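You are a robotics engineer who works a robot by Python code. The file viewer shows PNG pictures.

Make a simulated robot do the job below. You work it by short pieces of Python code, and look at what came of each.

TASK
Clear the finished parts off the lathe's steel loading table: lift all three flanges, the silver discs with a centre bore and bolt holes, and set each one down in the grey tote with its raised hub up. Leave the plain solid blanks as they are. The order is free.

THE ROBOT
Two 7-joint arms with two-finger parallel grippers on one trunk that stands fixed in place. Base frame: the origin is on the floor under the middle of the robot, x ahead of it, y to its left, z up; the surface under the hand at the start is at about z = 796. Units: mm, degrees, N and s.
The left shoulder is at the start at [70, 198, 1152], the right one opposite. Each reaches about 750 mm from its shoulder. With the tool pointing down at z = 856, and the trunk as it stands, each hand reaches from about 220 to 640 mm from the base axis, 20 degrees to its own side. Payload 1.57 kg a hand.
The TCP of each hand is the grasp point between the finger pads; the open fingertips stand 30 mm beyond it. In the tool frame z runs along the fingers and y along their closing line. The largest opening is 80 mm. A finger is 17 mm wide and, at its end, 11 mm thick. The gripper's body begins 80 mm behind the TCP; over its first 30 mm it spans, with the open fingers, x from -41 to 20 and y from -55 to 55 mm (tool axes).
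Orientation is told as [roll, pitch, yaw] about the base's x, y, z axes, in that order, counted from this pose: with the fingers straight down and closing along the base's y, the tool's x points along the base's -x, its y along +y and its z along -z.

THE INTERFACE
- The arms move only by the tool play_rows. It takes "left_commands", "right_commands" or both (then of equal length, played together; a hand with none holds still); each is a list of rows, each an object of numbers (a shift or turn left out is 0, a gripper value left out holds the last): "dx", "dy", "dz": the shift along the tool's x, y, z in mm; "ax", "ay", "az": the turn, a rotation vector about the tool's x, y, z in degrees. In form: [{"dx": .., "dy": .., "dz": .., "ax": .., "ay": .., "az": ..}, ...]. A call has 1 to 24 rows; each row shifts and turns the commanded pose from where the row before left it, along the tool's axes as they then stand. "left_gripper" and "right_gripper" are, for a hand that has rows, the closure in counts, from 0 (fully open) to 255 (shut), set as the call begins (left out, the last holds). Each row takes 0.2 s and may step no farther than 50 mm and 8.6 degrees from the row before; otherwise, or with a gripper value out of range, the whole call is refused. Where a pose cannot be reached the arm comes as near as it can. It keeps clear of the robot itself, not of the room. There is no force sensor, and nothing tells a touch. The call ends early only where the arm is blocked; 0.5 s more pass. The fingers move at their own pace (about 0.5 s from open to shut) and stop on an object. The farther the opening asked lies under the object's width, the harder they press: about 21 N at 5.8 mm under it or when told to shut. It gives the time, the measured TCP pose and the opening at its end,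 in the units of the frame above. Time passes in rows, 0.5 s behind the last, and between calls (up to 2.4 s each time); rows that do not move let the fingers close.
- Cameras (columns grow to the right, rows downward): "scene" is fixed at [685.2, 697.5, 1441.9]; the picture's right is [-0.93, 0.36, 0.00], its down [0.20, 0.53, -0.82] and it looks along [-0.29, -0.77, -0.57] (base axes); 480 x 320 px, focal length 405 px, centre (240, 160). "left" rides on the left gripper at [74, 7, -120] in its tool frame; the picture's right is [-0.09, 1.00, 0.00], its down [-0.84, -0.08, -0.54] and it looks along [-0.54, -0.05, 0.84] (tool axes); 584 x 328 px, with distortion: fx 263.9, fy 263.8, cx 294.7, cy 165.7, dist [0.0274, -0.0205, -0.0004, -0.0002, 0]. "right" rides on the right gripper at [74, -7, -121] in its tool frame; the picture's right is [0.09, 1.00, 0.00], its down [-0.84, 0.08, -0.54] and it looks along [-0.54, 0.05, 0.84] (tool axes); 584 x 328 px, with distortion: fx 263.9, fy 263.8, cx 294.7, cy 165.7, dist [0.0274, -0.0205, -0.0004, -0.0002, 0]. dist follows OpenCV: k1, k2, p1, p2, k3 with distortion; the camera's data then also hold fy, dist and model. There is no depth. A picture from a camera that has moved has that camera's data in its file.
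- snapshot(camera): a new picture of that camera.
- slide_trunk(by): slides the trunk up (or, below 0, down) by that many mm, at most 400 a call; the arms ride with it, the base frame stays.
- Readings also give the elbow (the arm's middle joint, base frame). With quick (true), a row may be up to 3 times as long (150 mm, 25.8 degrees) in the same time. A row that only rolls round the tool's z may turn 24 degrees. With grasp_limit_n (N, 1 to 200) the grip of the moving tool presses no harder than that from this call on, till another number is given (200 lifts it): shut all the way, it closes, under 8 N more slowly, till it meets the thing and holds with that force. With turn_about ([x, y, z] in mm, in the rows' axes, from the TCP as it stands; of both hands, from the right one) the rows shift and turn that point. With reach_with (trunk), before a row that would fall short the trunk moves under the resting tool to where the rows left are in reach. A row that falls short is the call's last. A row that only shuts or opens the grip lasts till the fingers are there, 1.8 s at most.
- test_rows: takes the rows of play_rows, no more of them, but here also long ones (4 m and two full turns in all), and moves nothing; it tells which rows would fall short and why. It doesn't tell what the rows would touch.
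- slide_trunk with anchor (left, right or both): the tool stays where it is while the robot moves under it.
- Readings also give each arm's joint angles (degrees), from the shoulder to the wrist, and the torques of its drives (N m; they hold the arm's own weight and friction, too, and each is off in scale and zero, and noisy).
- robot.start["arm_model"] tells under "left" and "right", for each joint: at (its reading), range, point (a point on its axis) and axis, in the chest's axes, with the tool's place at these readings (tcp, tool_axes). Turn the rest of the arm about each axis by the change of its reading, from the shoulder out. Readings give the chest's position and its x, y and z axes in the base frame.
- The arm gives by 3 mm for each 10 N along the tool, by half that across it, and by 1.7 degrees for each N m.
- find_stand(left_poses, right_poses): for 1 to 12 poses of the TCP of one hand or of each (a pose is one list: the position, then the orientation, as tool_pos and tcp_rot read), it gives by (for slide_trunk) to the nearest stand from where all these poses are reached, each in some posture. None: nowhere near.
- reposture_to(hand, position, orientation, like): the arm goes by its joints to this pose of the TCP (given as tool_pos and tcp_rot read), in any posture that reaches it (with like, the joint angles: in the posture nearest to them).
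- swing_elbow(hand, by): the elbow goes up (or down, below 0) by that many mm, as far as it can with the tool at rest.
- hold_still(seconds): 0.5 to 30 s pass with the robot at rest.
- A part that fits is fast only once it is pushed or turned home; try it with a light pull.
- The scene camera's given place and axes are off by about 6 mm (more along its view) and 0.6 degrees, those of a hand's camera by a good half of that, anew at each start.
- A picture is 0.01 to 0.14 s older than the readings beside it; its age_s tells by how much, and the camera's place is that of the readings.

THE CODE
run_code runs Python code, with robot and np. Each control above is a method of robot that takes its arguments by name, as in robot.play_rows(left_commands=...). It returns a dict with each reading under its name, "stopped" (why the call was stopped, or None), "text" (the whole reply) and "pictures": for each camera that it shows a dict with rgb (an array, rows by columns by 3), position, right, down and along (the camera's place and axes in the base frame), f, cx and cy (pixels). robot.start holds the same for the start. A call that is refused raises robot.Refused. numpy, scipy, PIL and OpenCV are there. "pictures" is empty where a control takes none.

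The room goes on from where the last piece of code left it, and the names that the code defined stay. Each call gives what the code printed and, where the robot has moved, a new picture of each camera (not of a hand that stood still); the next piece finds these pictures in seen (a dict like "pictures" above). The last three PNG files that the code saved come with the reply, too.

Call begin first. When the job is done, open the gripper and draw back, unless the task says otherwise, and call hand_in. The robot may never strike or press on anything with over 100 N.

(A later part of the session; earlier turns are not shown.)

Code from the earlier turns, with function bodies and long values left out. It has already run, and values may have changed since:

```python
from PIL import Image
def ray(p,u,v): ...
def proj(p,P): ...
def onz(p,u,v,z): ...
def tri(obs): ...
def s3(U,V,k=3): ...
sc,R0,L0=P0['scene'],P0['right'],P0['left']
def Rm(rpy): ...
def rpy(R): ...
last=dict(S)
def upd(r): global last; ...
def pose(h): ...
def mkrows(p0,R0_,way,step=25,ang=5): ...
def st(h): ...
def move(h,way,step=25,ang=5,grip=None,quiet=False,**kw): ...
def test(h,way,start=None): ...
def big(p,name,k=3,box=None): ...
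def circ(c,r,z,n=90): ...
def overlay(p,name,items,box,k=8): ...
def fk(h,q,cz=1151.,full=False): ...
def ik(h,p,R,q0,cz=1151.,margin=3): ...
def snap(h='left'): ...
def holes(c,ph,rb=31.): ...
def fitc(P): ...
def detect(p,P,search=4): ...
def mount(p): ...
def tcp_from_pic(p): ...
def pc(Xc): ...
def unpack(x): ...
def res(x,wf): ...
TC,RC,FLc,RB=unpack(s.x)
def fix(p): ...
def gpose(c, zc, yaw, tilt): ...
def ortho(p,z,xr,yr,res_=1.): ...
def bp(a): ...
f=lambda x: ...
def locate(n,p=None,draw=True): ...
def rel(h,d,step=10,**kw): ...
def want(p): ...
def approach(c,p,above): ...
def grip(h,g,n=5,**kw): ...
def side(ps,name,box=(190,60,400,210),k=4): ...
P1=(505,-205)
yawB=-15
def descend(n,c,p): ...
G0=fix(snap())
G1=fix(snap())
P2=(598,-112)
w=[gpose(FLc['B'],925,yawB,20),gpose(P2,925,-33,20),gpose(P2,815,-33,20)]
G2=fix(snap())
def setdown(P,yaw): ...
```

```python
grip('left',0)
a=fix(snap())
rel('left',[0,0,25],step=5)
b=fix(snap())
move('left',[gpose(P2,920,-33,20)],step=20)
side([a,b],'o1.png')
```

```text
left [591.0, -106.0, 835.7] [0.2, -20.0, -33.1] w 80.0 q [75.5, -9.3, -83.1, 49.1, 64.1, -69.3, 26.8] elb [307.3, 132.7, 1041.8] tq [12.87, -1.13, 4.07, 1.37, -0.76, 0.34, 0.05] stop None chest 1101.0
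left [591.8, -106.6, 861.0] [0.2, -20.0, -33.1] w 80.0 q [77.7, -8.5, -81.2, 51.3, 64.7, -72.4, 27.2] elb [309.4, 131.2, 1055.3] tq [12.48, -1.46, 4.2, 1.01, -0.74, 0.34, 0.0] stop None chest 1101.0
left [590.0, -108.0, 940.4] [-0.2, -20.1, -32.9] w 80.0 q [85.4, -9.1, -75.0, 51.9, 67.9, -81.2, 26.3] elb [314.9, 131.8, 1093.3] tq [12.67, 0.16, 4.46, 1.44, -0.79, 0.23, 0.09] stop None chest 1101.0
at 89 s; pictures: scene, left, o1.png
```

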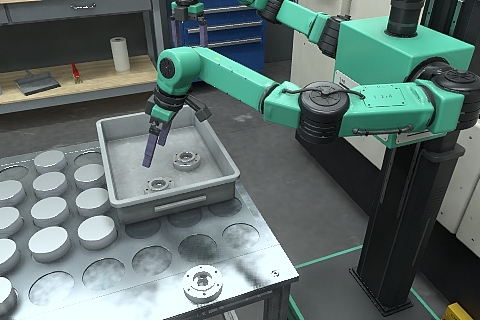

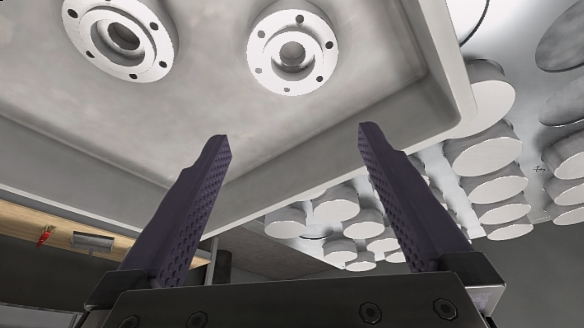

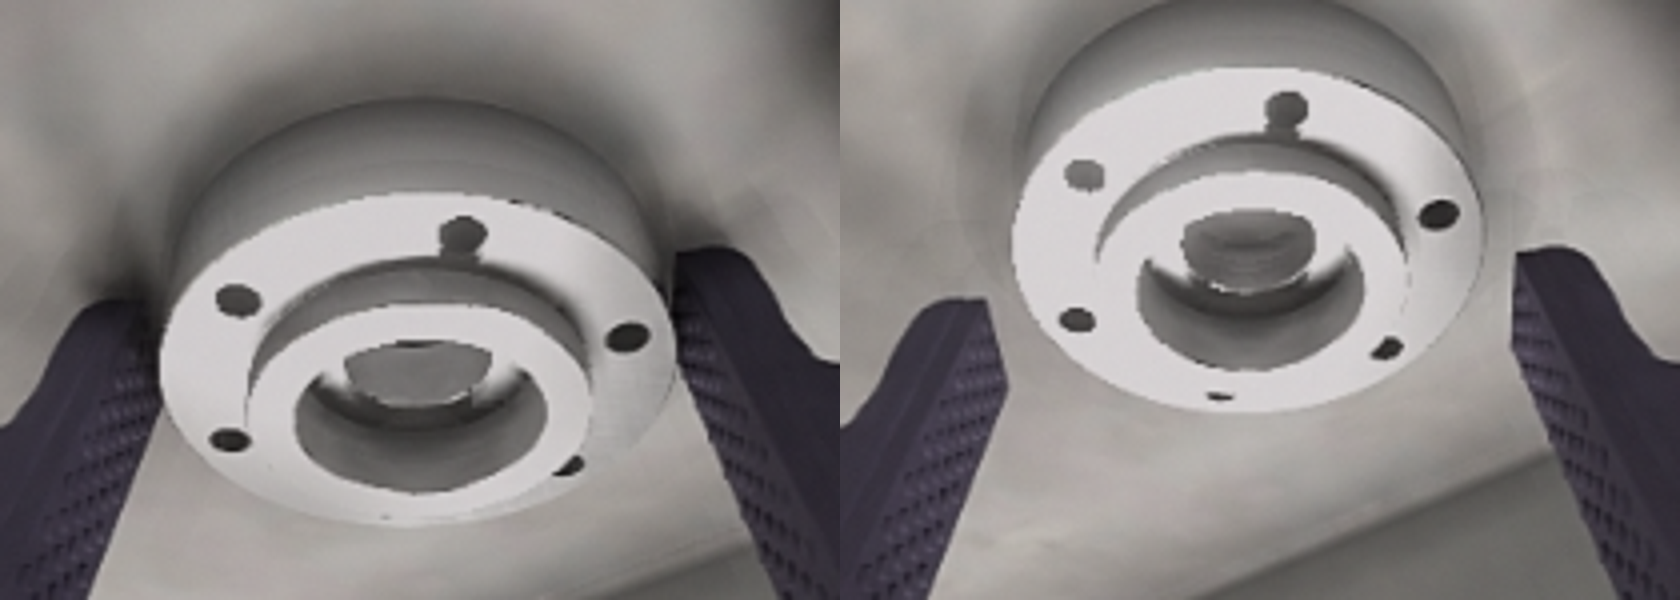

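```python
yawC=-15
w=[gpose(FLc['C'],915,yawC,20),gpose(FLc['C'],848,yawC,20)]
print(test('left',w))
move('left',w[:1],step=25);move('left',w[1:],step=15)
try: c,p=locate('C')
except Exception as e: print('fail',e);big(fix(snap()),'o1.png')
```

```text
every row is in reach
left [568.3, 204.8, 937.6] [-0.1, -19.7, -15.2] w 80.0 q [74.9, 49.2, -66.5, 99.5, 71.7, -86.2, 31.3] elb [246.9, 373.8, 1068.3] tq [10.83, 0.93, 6.51, 0.94, -0.79, 0.34, 0.09] stop None chest 1102.3
left [571.6, 204.5, 872.8] [-0.2, -19.9, -14.7] w 80.0 q [69.6, 49.7, -71.9, 98.6, 66.8, -76.9, 32.5] elb [241.1, 372.7, 1047.5] tq [11.44, 1.04, 6.64, 0.86, -0.72, 0.35, 0.02] stop None chest 1100.6
C holes 5 centre [578.8 202.4 819.3  19.4] in tool [11.2 -0.5 52.3] rms 0.15
at 95 s; pictures: scene, left, o1.png
```

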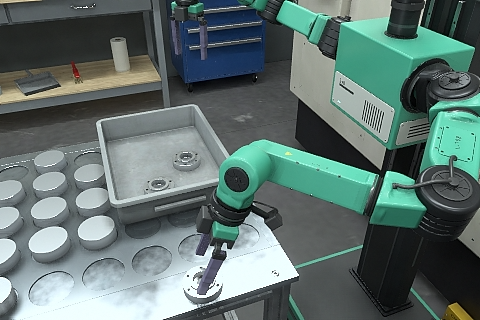

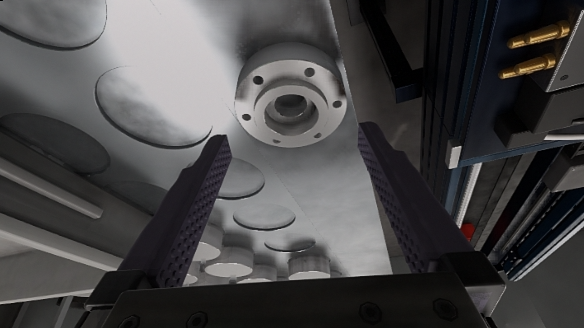

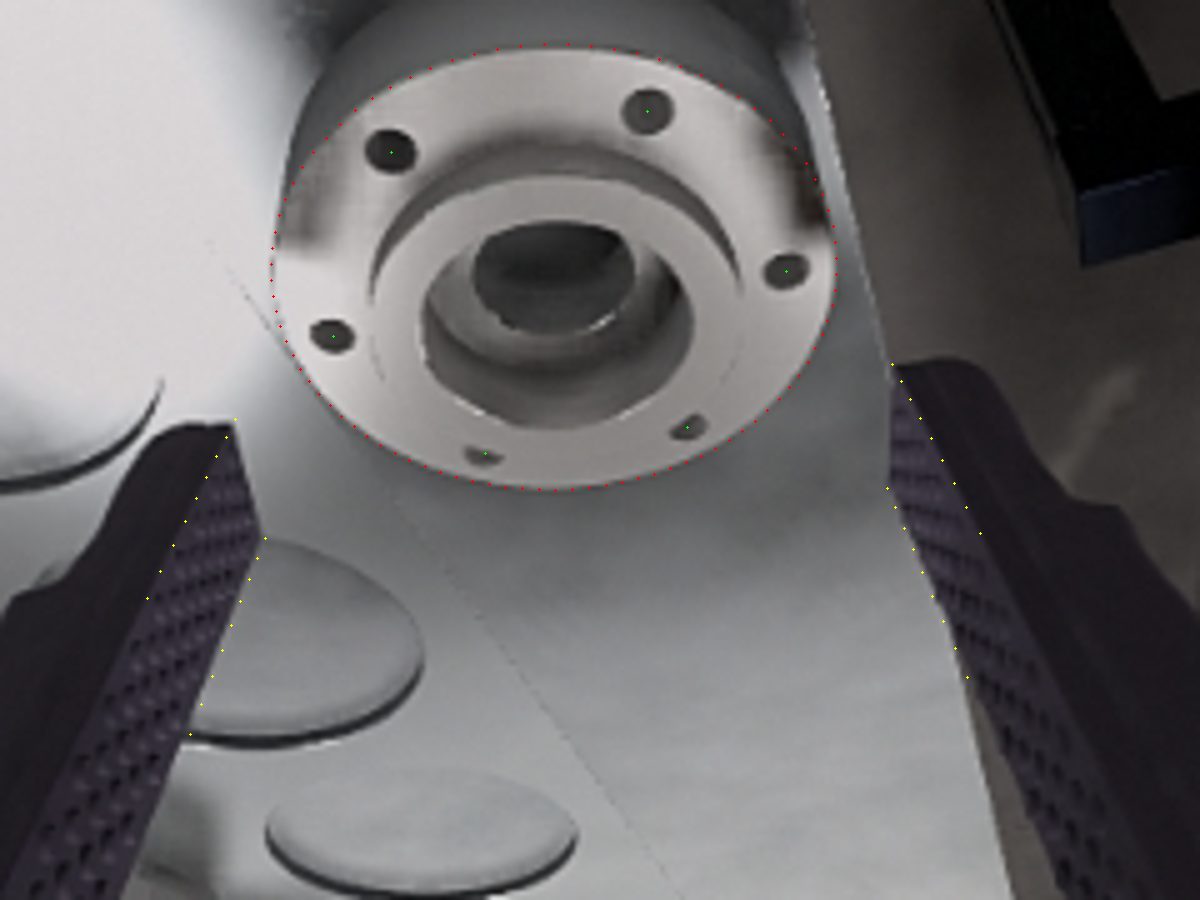

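```python
c,p=descend('C',c,p)
```

```text
delta [ -1.   -0.3 -18.9]
left [572.3, 204.5, 852.9] [-0.2, -19.9, -14.7] w 80.0 q [67.6, 49.5, -72.7, 97.9, 65.2, -74.6, 32.5] elb [240.7, 371.2, 1039.9] tq [10.57, 1.57, 6.57, 1.38, -0.86, 0.41, 0.09] stop None chest 1100.6
C holes 5 centre [579.4 201.7 818.7  19.4] in tool [ 4.6 -1.2 34.7] rms 0.44
delta [-1.  -1.1 -1.2]
left [570.7, 204.1, 852.6] [-0.2, -20.0, -14.7] w 80.0 q [67.4, 49.7, -72.8, 98.4, 65.0, -74.5, 32.9] elb [239.6, 371.2, 1037.5] tq [10.68, 2.13, 6.56, 1.29, -0.84, 0.37, 0.06] stop None chest 1100.6
C holes 4 centre [579.7 202.  818.5  19.3] in tool [ 3.2  0.1 35.2] rms 0.1
delta [  0.8  -0.1 -19.1]
left [571.8, 203.5, 832.5] [0.0, -19.9, -14.7] w 80.0 q [65.6, 48.7, -73.6, 96.6, 63.3, -72.2, 32.6] elb [241.9, 366.2, 1030.8] tq [10.85, 1.57, 6.58, 1.35, -0.84, 0.38, 0.06] stop None chest 1100.6
C holes 4 centre [579.1 201.7 818.1  19.3] in tool [-1.8  0.  16.4] rms 0.21
at 97 s; pictures: scene, left, o1.png
```

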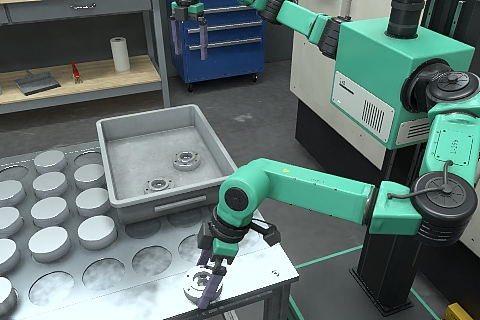

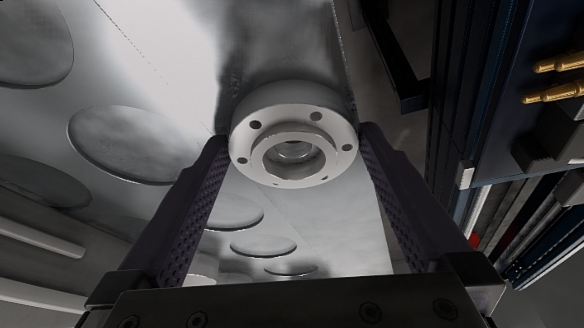

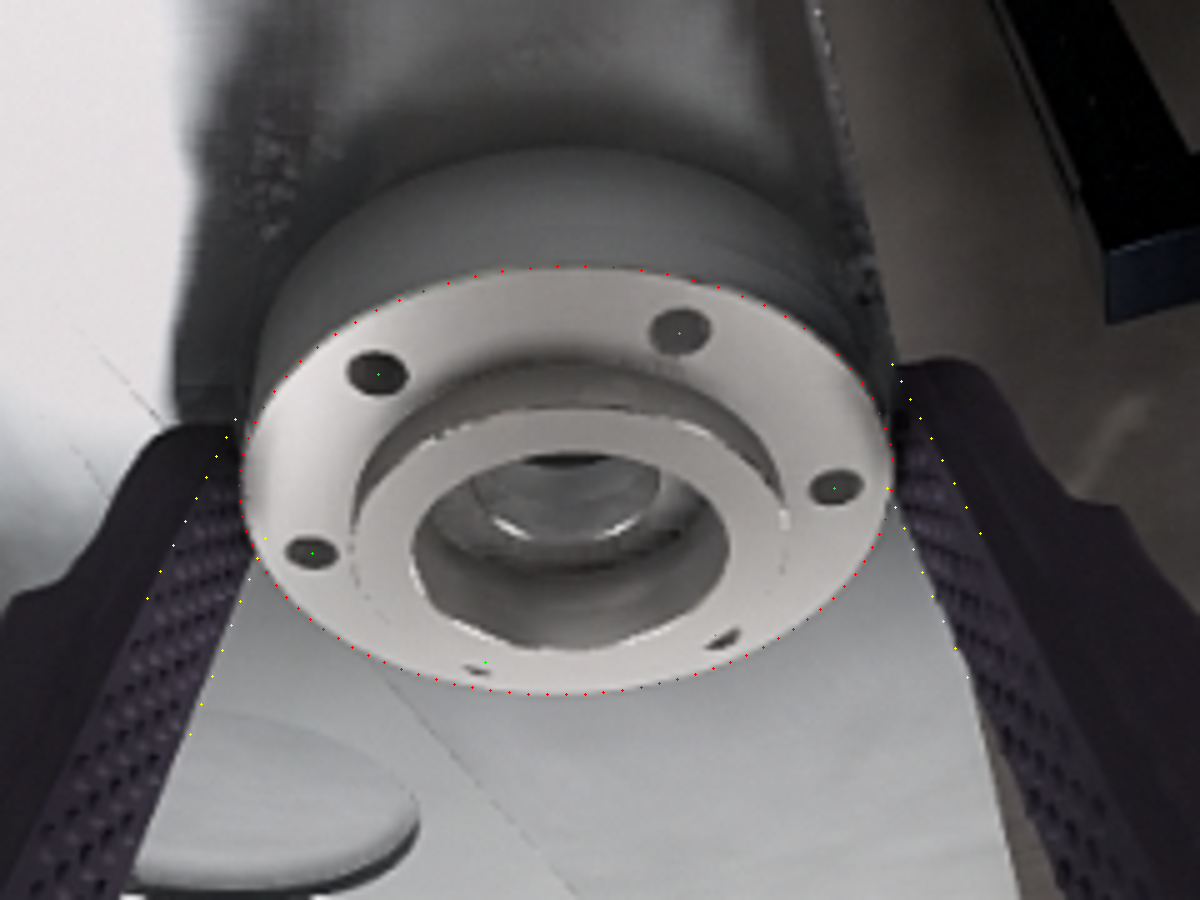

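```python
grip('left',255)
G0=fix(snap())
rel('left',[0,0,20],step=5)
G1=fix(snap());side([G0,G1],'o1.png')
P3=(504,-104)
w=[gpose((570,185),925,yawC,20),gpose(P3,925,-37,20),gpose(P3,815,-37,20)]
print(test('left',w))
```

```text
left [571.4, 203.5, 832.7] [0.1, -19.9, -14.7] w 75.2 q [65.5, 48.7, -73.6, 96.6, 63.3, -72.2, 32.7] elb [240.5, 369.2, 1031.6] tq [9.75, 1.82, 5.85, 1.59, -0.59, 0.4, 0.08] stop None chest 1100.6
left [571.6, 202.9, 852.5] [0.1, -19.9, -14.7] w 75.2 q [67.2, 49.1, -72.3, 98.0, 64.7, -75.0, 32.8] elb [241.6, 368.4, 1038.4] tq [12.0, 1.62, 7.27, 1.2, -0.88, 0.4, 0.03] stop None chest 1100.5
every row is in reach
at 100 s; pictures: scene, left, o1.png
```

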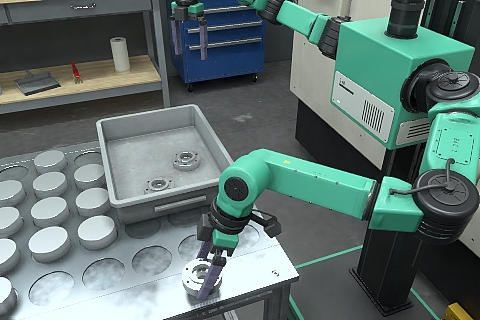

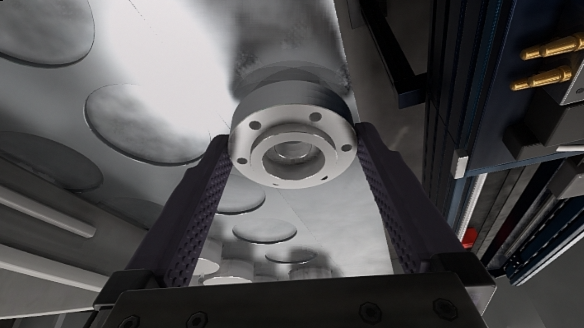

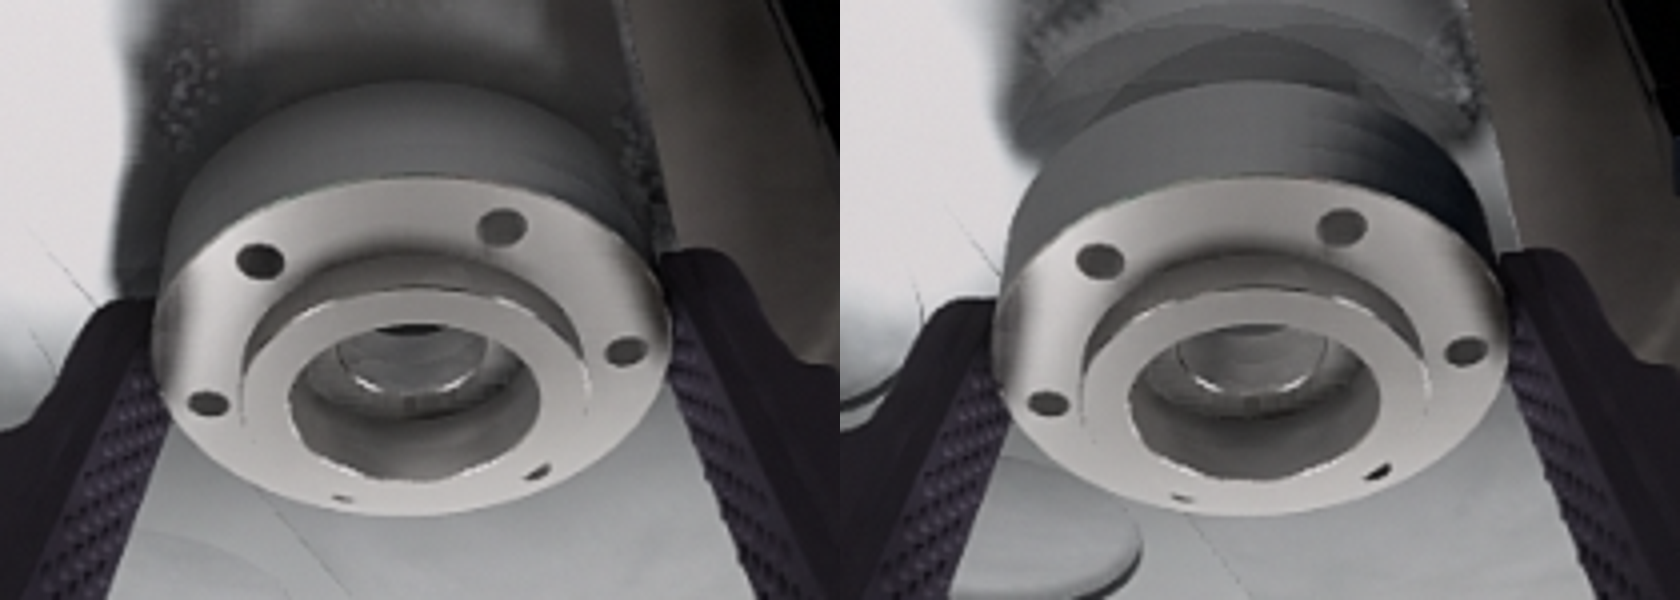

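```python
move('left',w[:1],step=15)
move('left',w[1:2],step=20)
G2=fix(snap())
overlay(G2,'o1.png',[(circ(P3,37.5,804),(255,0,0)),(circ(P1,37.5,823),(0,255,0)),(circ(P2,37.5,823),(0,255,0))],(0,0,584,328),k=3)
```

```text
left [561.7, 187.9, 947.5] [0.0, -20.1, -15.1] w 75.2 q [76.0, 48.7, -67.0, 102.6, 71.7, -87.4, 35.0] elb [251.7, 370.6, 1067.8] tq [11.78, 0.55, 7.13, 0.49, -0.9, 0.39, 0.0] stop None chest 1102.6
left [496.7, -99.4, 946.9] [0.3, -20.1, -37.2] w 75.2 q [81.7, 8.4, -76.1, 93.2, 67.8, -88.8, 44.3] elb [317.3, 206.6, 1072.2] tq [12.12, -0.81, 7.18, 0.57, -0.92, 0.44, 0.01] stop None chest 1100.2
at 105 s; pictures: scene, left, o1.png
```

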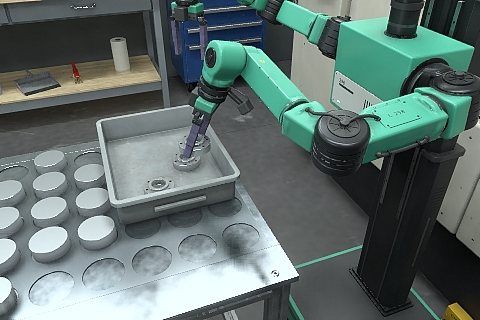

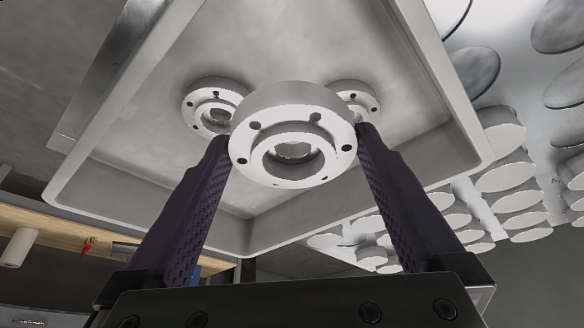

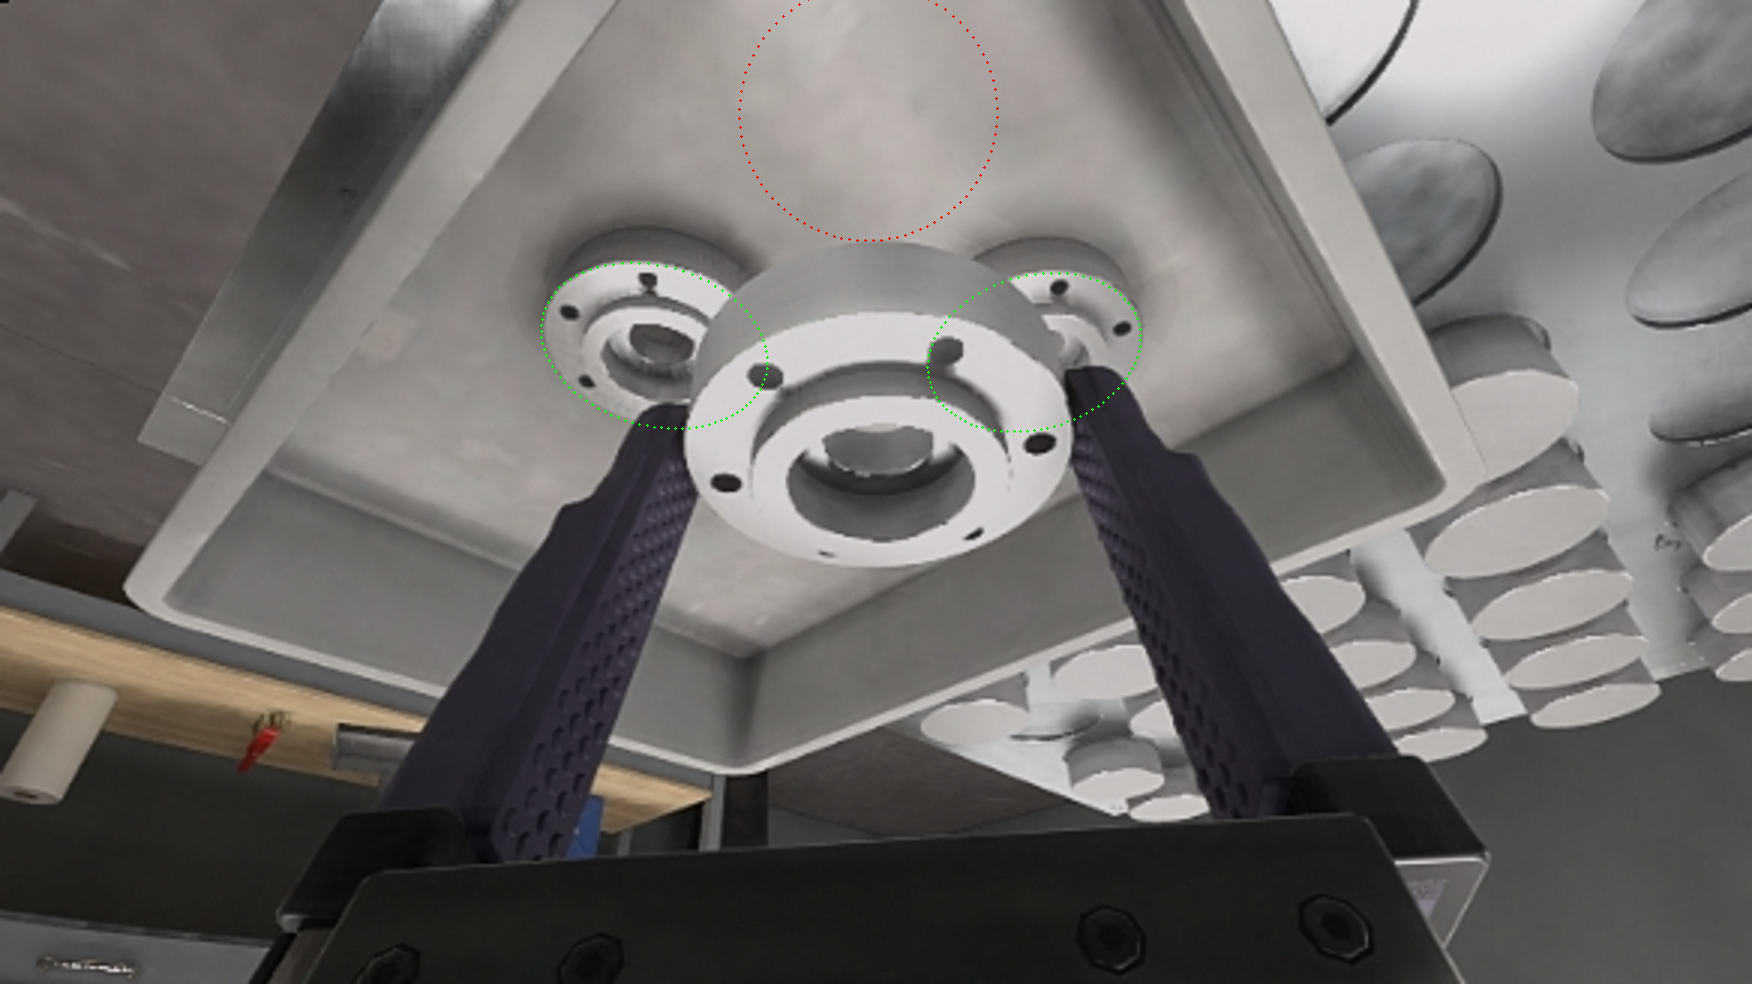

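```python
ok=setdown(P3,-37)
```

```text
left [498.3, -98.2, 848.9] [-0.4, -20.0, -36.9] w 75.2 q [72.2, 9.7, -84.4, 91.2, 58.7, -77.9, 44.4] elb [309.4, 214.2, 1027.3] tq [11.53, -0.83, 6.75, 1.6, -1.07, 0.46, 0.04] stop None chest 1102.5
left [498.3, -98.7, 839.9] [-0.4, -20.0, -36.9] w 75.2 q [71.4, 9.6, -85.0, 90.8, 57.8, -77.1, 44.4] elb [309.7, 211.2, 1025.9] tq [11.68, -1.45, 6.91, 1.94, -1.01, 0.45, 0.08] stop None chest 1102.5
left [497.4, -99.7, 839.1] [-0.4, -20.0, -36.9] w 75.2 q [71.2, 9.6, -85.2, 90.7, 57.7, -76.9, 44.4] elb [306.9, 210.5, 1023.5] tq [11.6, -1.14, 7.05, 1.61, -0.9, 0.49, 0.02] stop None chest 1102.5
left [498.3, -99.5, 837.4] [-0.4, -20.0, -36.9] w 75.2 q [71.1, 9.4, -85.2, 90.4, 57.6, -76.8, 44.4] elb [307.7, 211.6, 1022.6] tq [11.44, -1.59, 6.7, 1.69, -1.06, 0.44, 0.05] stop None chest 1102.5
left [498.8, -97.9, 836.5] [-0.4, -20.0, -36.9] w 75.2 q [71.0, 9.6, -85.3, 90.7, 57.4, -76.7, 44.5] elb [307.3, 212.5, 1023.6] tq [11.85, -1.31, 6.56, 2.15, -0.98, 0.32, 0.08] stop None chest 1102.5
left [498.8, -98.3, 836.5] [-0.2, -20.0, -37.0] w 75.2 q [71.0, 9.4, -85.4, 90.4, 57.3, -76.7, 44.5] elb [307.9, 212.8, 1022.6] tq [10.18, -1.63, 5.69, 1.16, -0.72, 0.45, 0.1] stop None chest 1102.6
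left [498.8, -98.3, 836.4] [-0.1, -20.1, -37.0] w 75.2 q [71.0, 9.3, -85.5, 90.2, 57.3, -76.7, 44.4] elb [308.1, 211.2, 1024.6] tq [8.37, -1.69, 4.3, 1.04, -0.26, 0.41, 0.05] stop None chest 1102.6
at 111 s; pictures: scene, left
```

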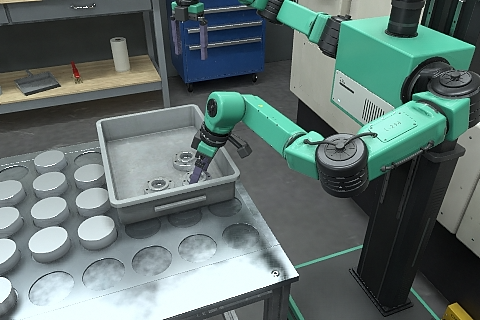

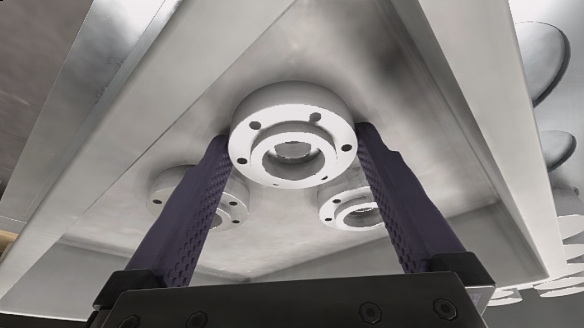

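```python
rel('left',[0,0,1.5],step=3)
grip('left',0)
rel('left',[0,0,25],step=5)
move('left',[gpose(P3,925,-37,20)],step=20)
move('left',[([480,-90,990],Rm([0,-5,-37]))],step=20)
F=fix(snap())
overlay(F,'o1.png',[(circ(P,37.5,823),(0,255,0)) for P in(P1,P2,P3)],(100,0,484,260),k=4)
```

```text
left [498.8, -98.3, 836.4] [-0.1, -20.1, -37.0] w 75.2 q [71.0, 9.3, -85.4, 90.2, 57.2, -76.7, 44.4] elb [308.1, 211.2, 1024.6] tq [9.72, -1.14, 5.28, 1.69, -0.36, 0.4, 0.14] stop None chest 1102.5
left [497.8, -99.6, 834.3] [-0.2, -20.0, -37.0] w 79.6 q [70.8, 9.5, -85.4, 90.3, 57.2, -76.5, 44.4] elb [310.0, 212.9, 1024.0] tq [10.36, 0.0, 5.56, 1.01, -0.66, -0.04, 0.08] stop None chest 1102.8
left [498.2, -99.6, 860.3] [-0.2, -20.0, -36.8] w 79.8 q [72.8, 9.6, -83.1, 91.9, 59.3, -79.6, 44.3] elb [310.0, 213.4, 1034.8] tq [11.4, -1.5, 6.33, 1.19, -0.76, 0.29, 0.01] stop None chest 1102.8
left [499.1, -97.7, 947.6] [-0.2, -20.0, -36.8] w 79.8 q [81.0, 8.7, -75.7, 93.1, 67.6, -88.6, 43.9] elb [319.4, 206.7, 1074.7] tq [11.47, 0.16, 6.47, 1.09, -0.78, 0.29, 0.03] stop None chest 1104.4
left [479.1, -91.0, 989.4] [0.3, -4.6, -37.0] w 79.8 q [89.4, -1.4, -71.0, 76.7, 81.5, -104.7, 39.2] elb [314.8, 162.2, 1113.6] tq [11.45, 0.67, 5.41, 0.91, -0.74, 0.2, 0.1] stop None chest 1104.4
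at 117 s; pictures: scene, left, o1.png
```

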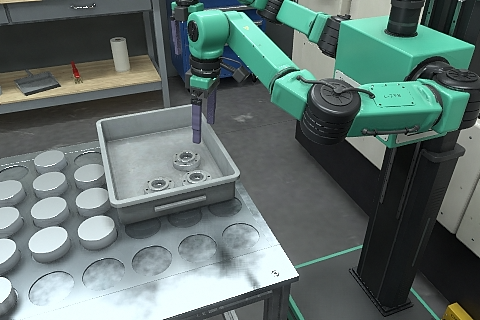

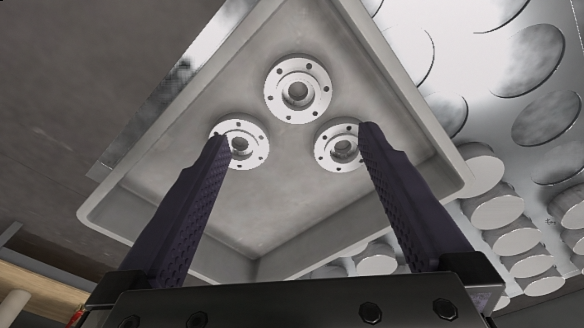

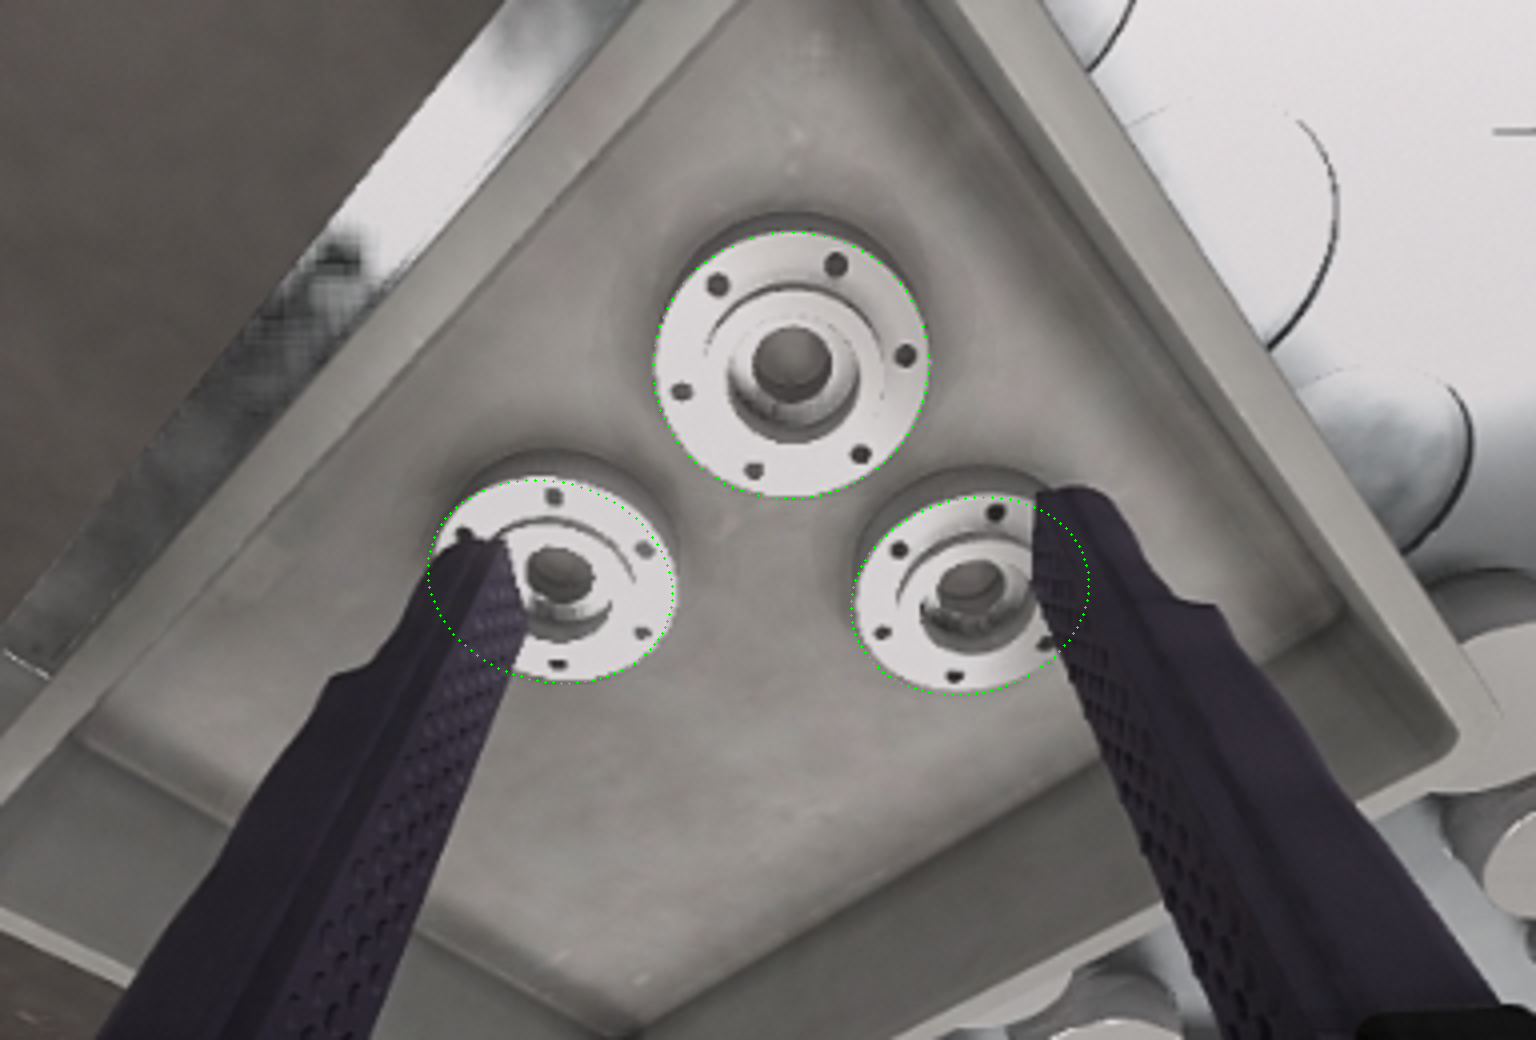

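```python
w=[([400,220,1030],Rm([0,-5,-10]))]
print(test('left',w))
move('left',w,step=25)
upd(robot.hold_still(seconds=2));st('left');st('right')
sc2=robot.snapshot(camera='scene')['pictures']['scene']
box=(0,90,310,320)
Image.fromarray(np.hstack([np.array(Image.fromarray(x['rgb']).crop(box).resize((930,690),Image.LANCZOS)) for x in (sc,sc2)])).save('o1.png')
big(robot.snapshot(camera='right')['pictures']['right'],'o2.png')
```

```text
every row is in reach
left [401.6, 221.1, 1028.3] [-0.7, -5.2, -10.0] w 79.8 q [96.2, 68.1, -67.6, 126.5, 105.6, -107.0, 51.2] elb [183.9, 420.5, 1126.3] tq [7.97, -0.62, 5.42, -1.69, -0.68, 0.04, 0.09] stop None chest 1101.3
left [401.4, 221.3, 1028.4] [-0.6, -5.2, -10.0] w 79.8 q [96.2, 68.0, -67.7, 126.5, 105.6, -107.0, 51.2] elb [184.9, 417.7, 1125.0] tq [7.53, -0.12, 5.63, -1.56, -0.64, 0.11, 0.05] stop None chest 1101.3
right [417.4, -423.0, 1050.6] [0.2, -0.2, 40.0] w 79.8 q [113.4, 77.1, -86.8, 96.2, 98.8, -115.0, -18.9] elb [146.9, -436.0, 1136.6] tq [7.02, -3.55, 5.05, 0.57, -0.96, 0.04, 0.01] stop None chest 1101.3
at 122 s; pictures: scene, left, o1.png, o2.png
```

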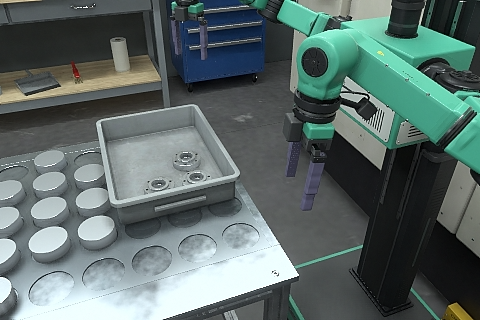

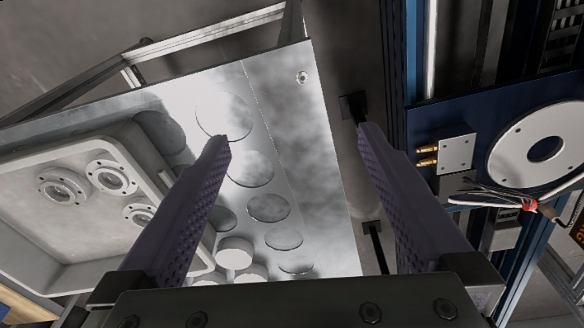

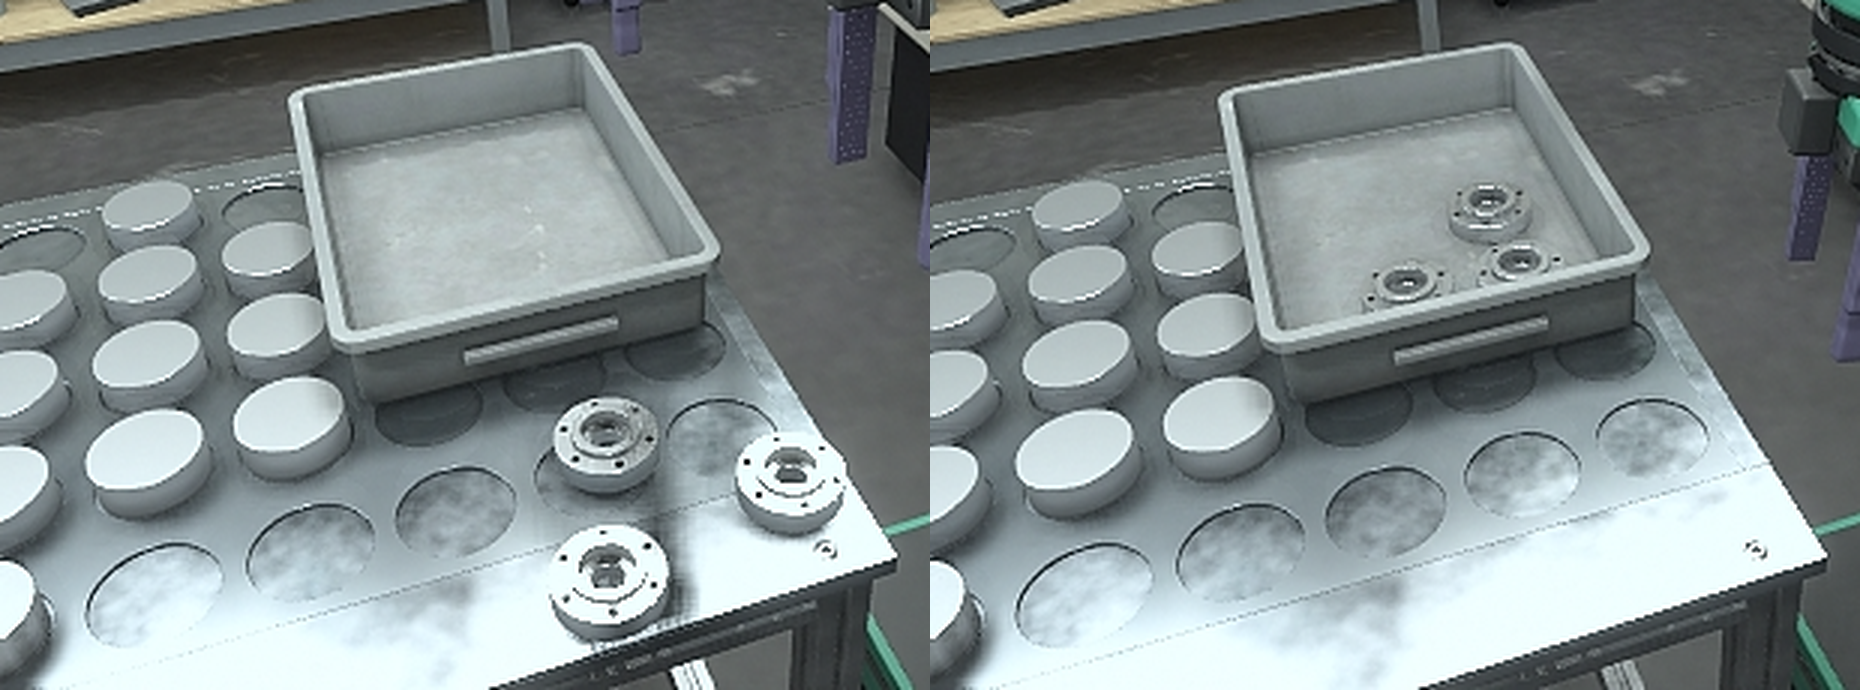

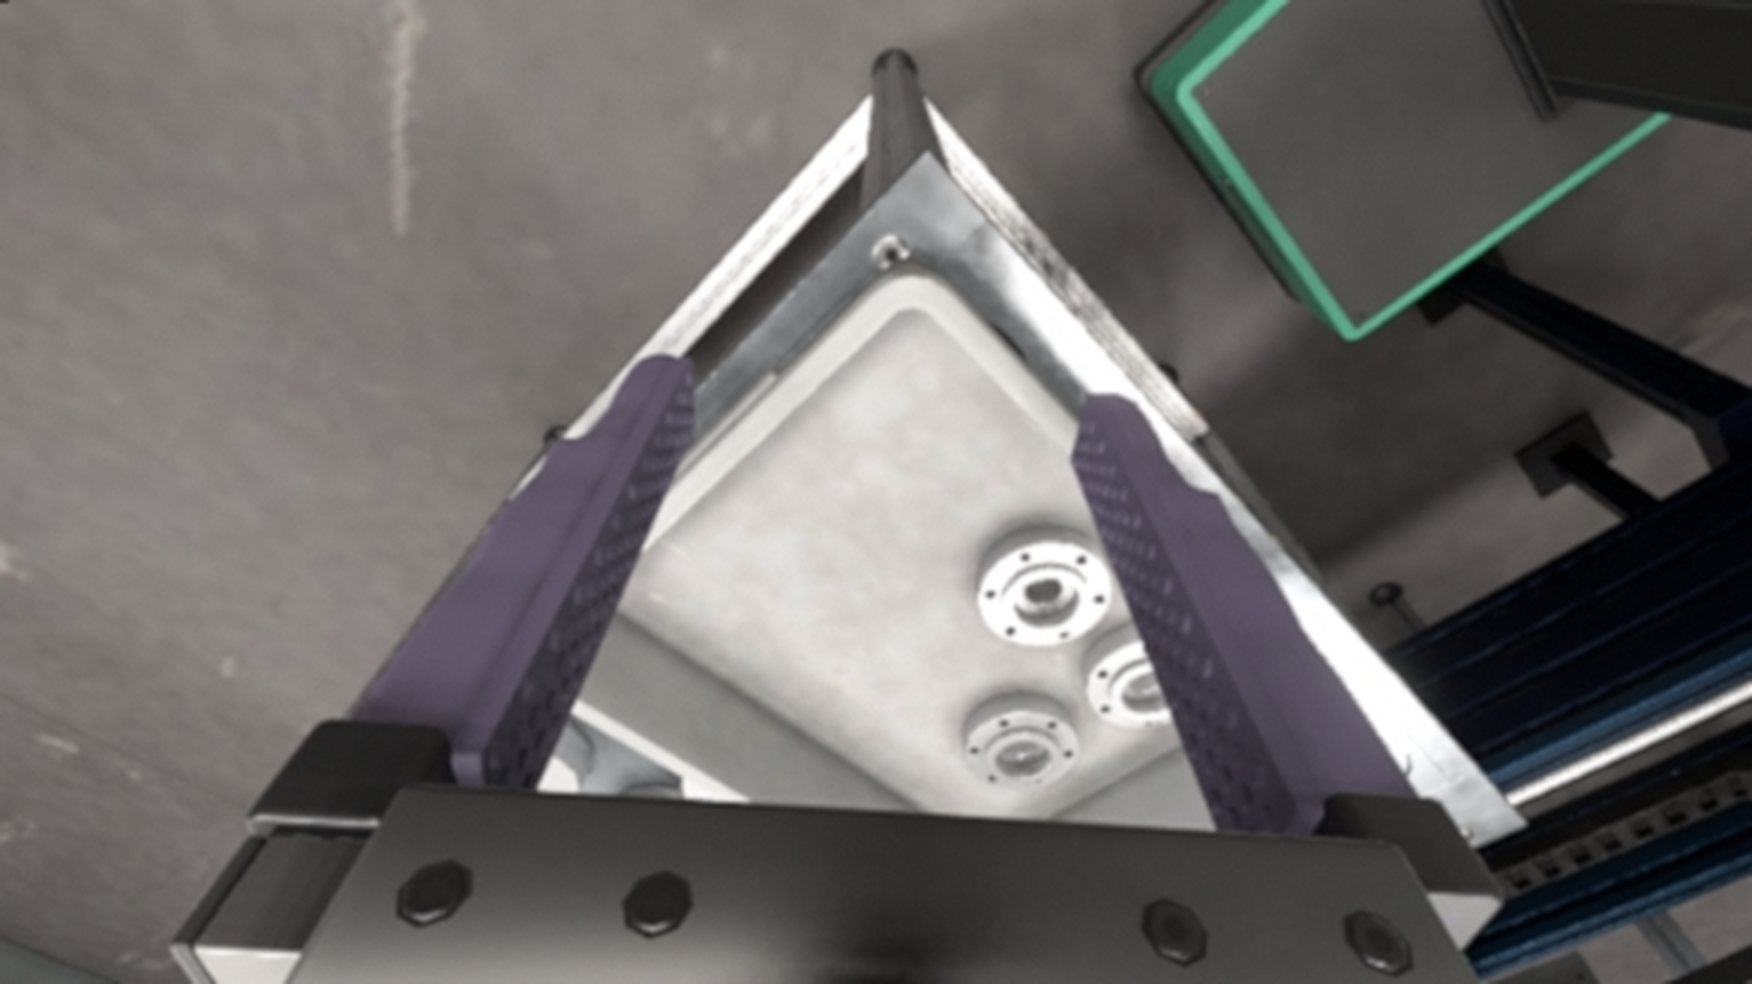

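Request:
hand_in()

```text
Handed in.
```

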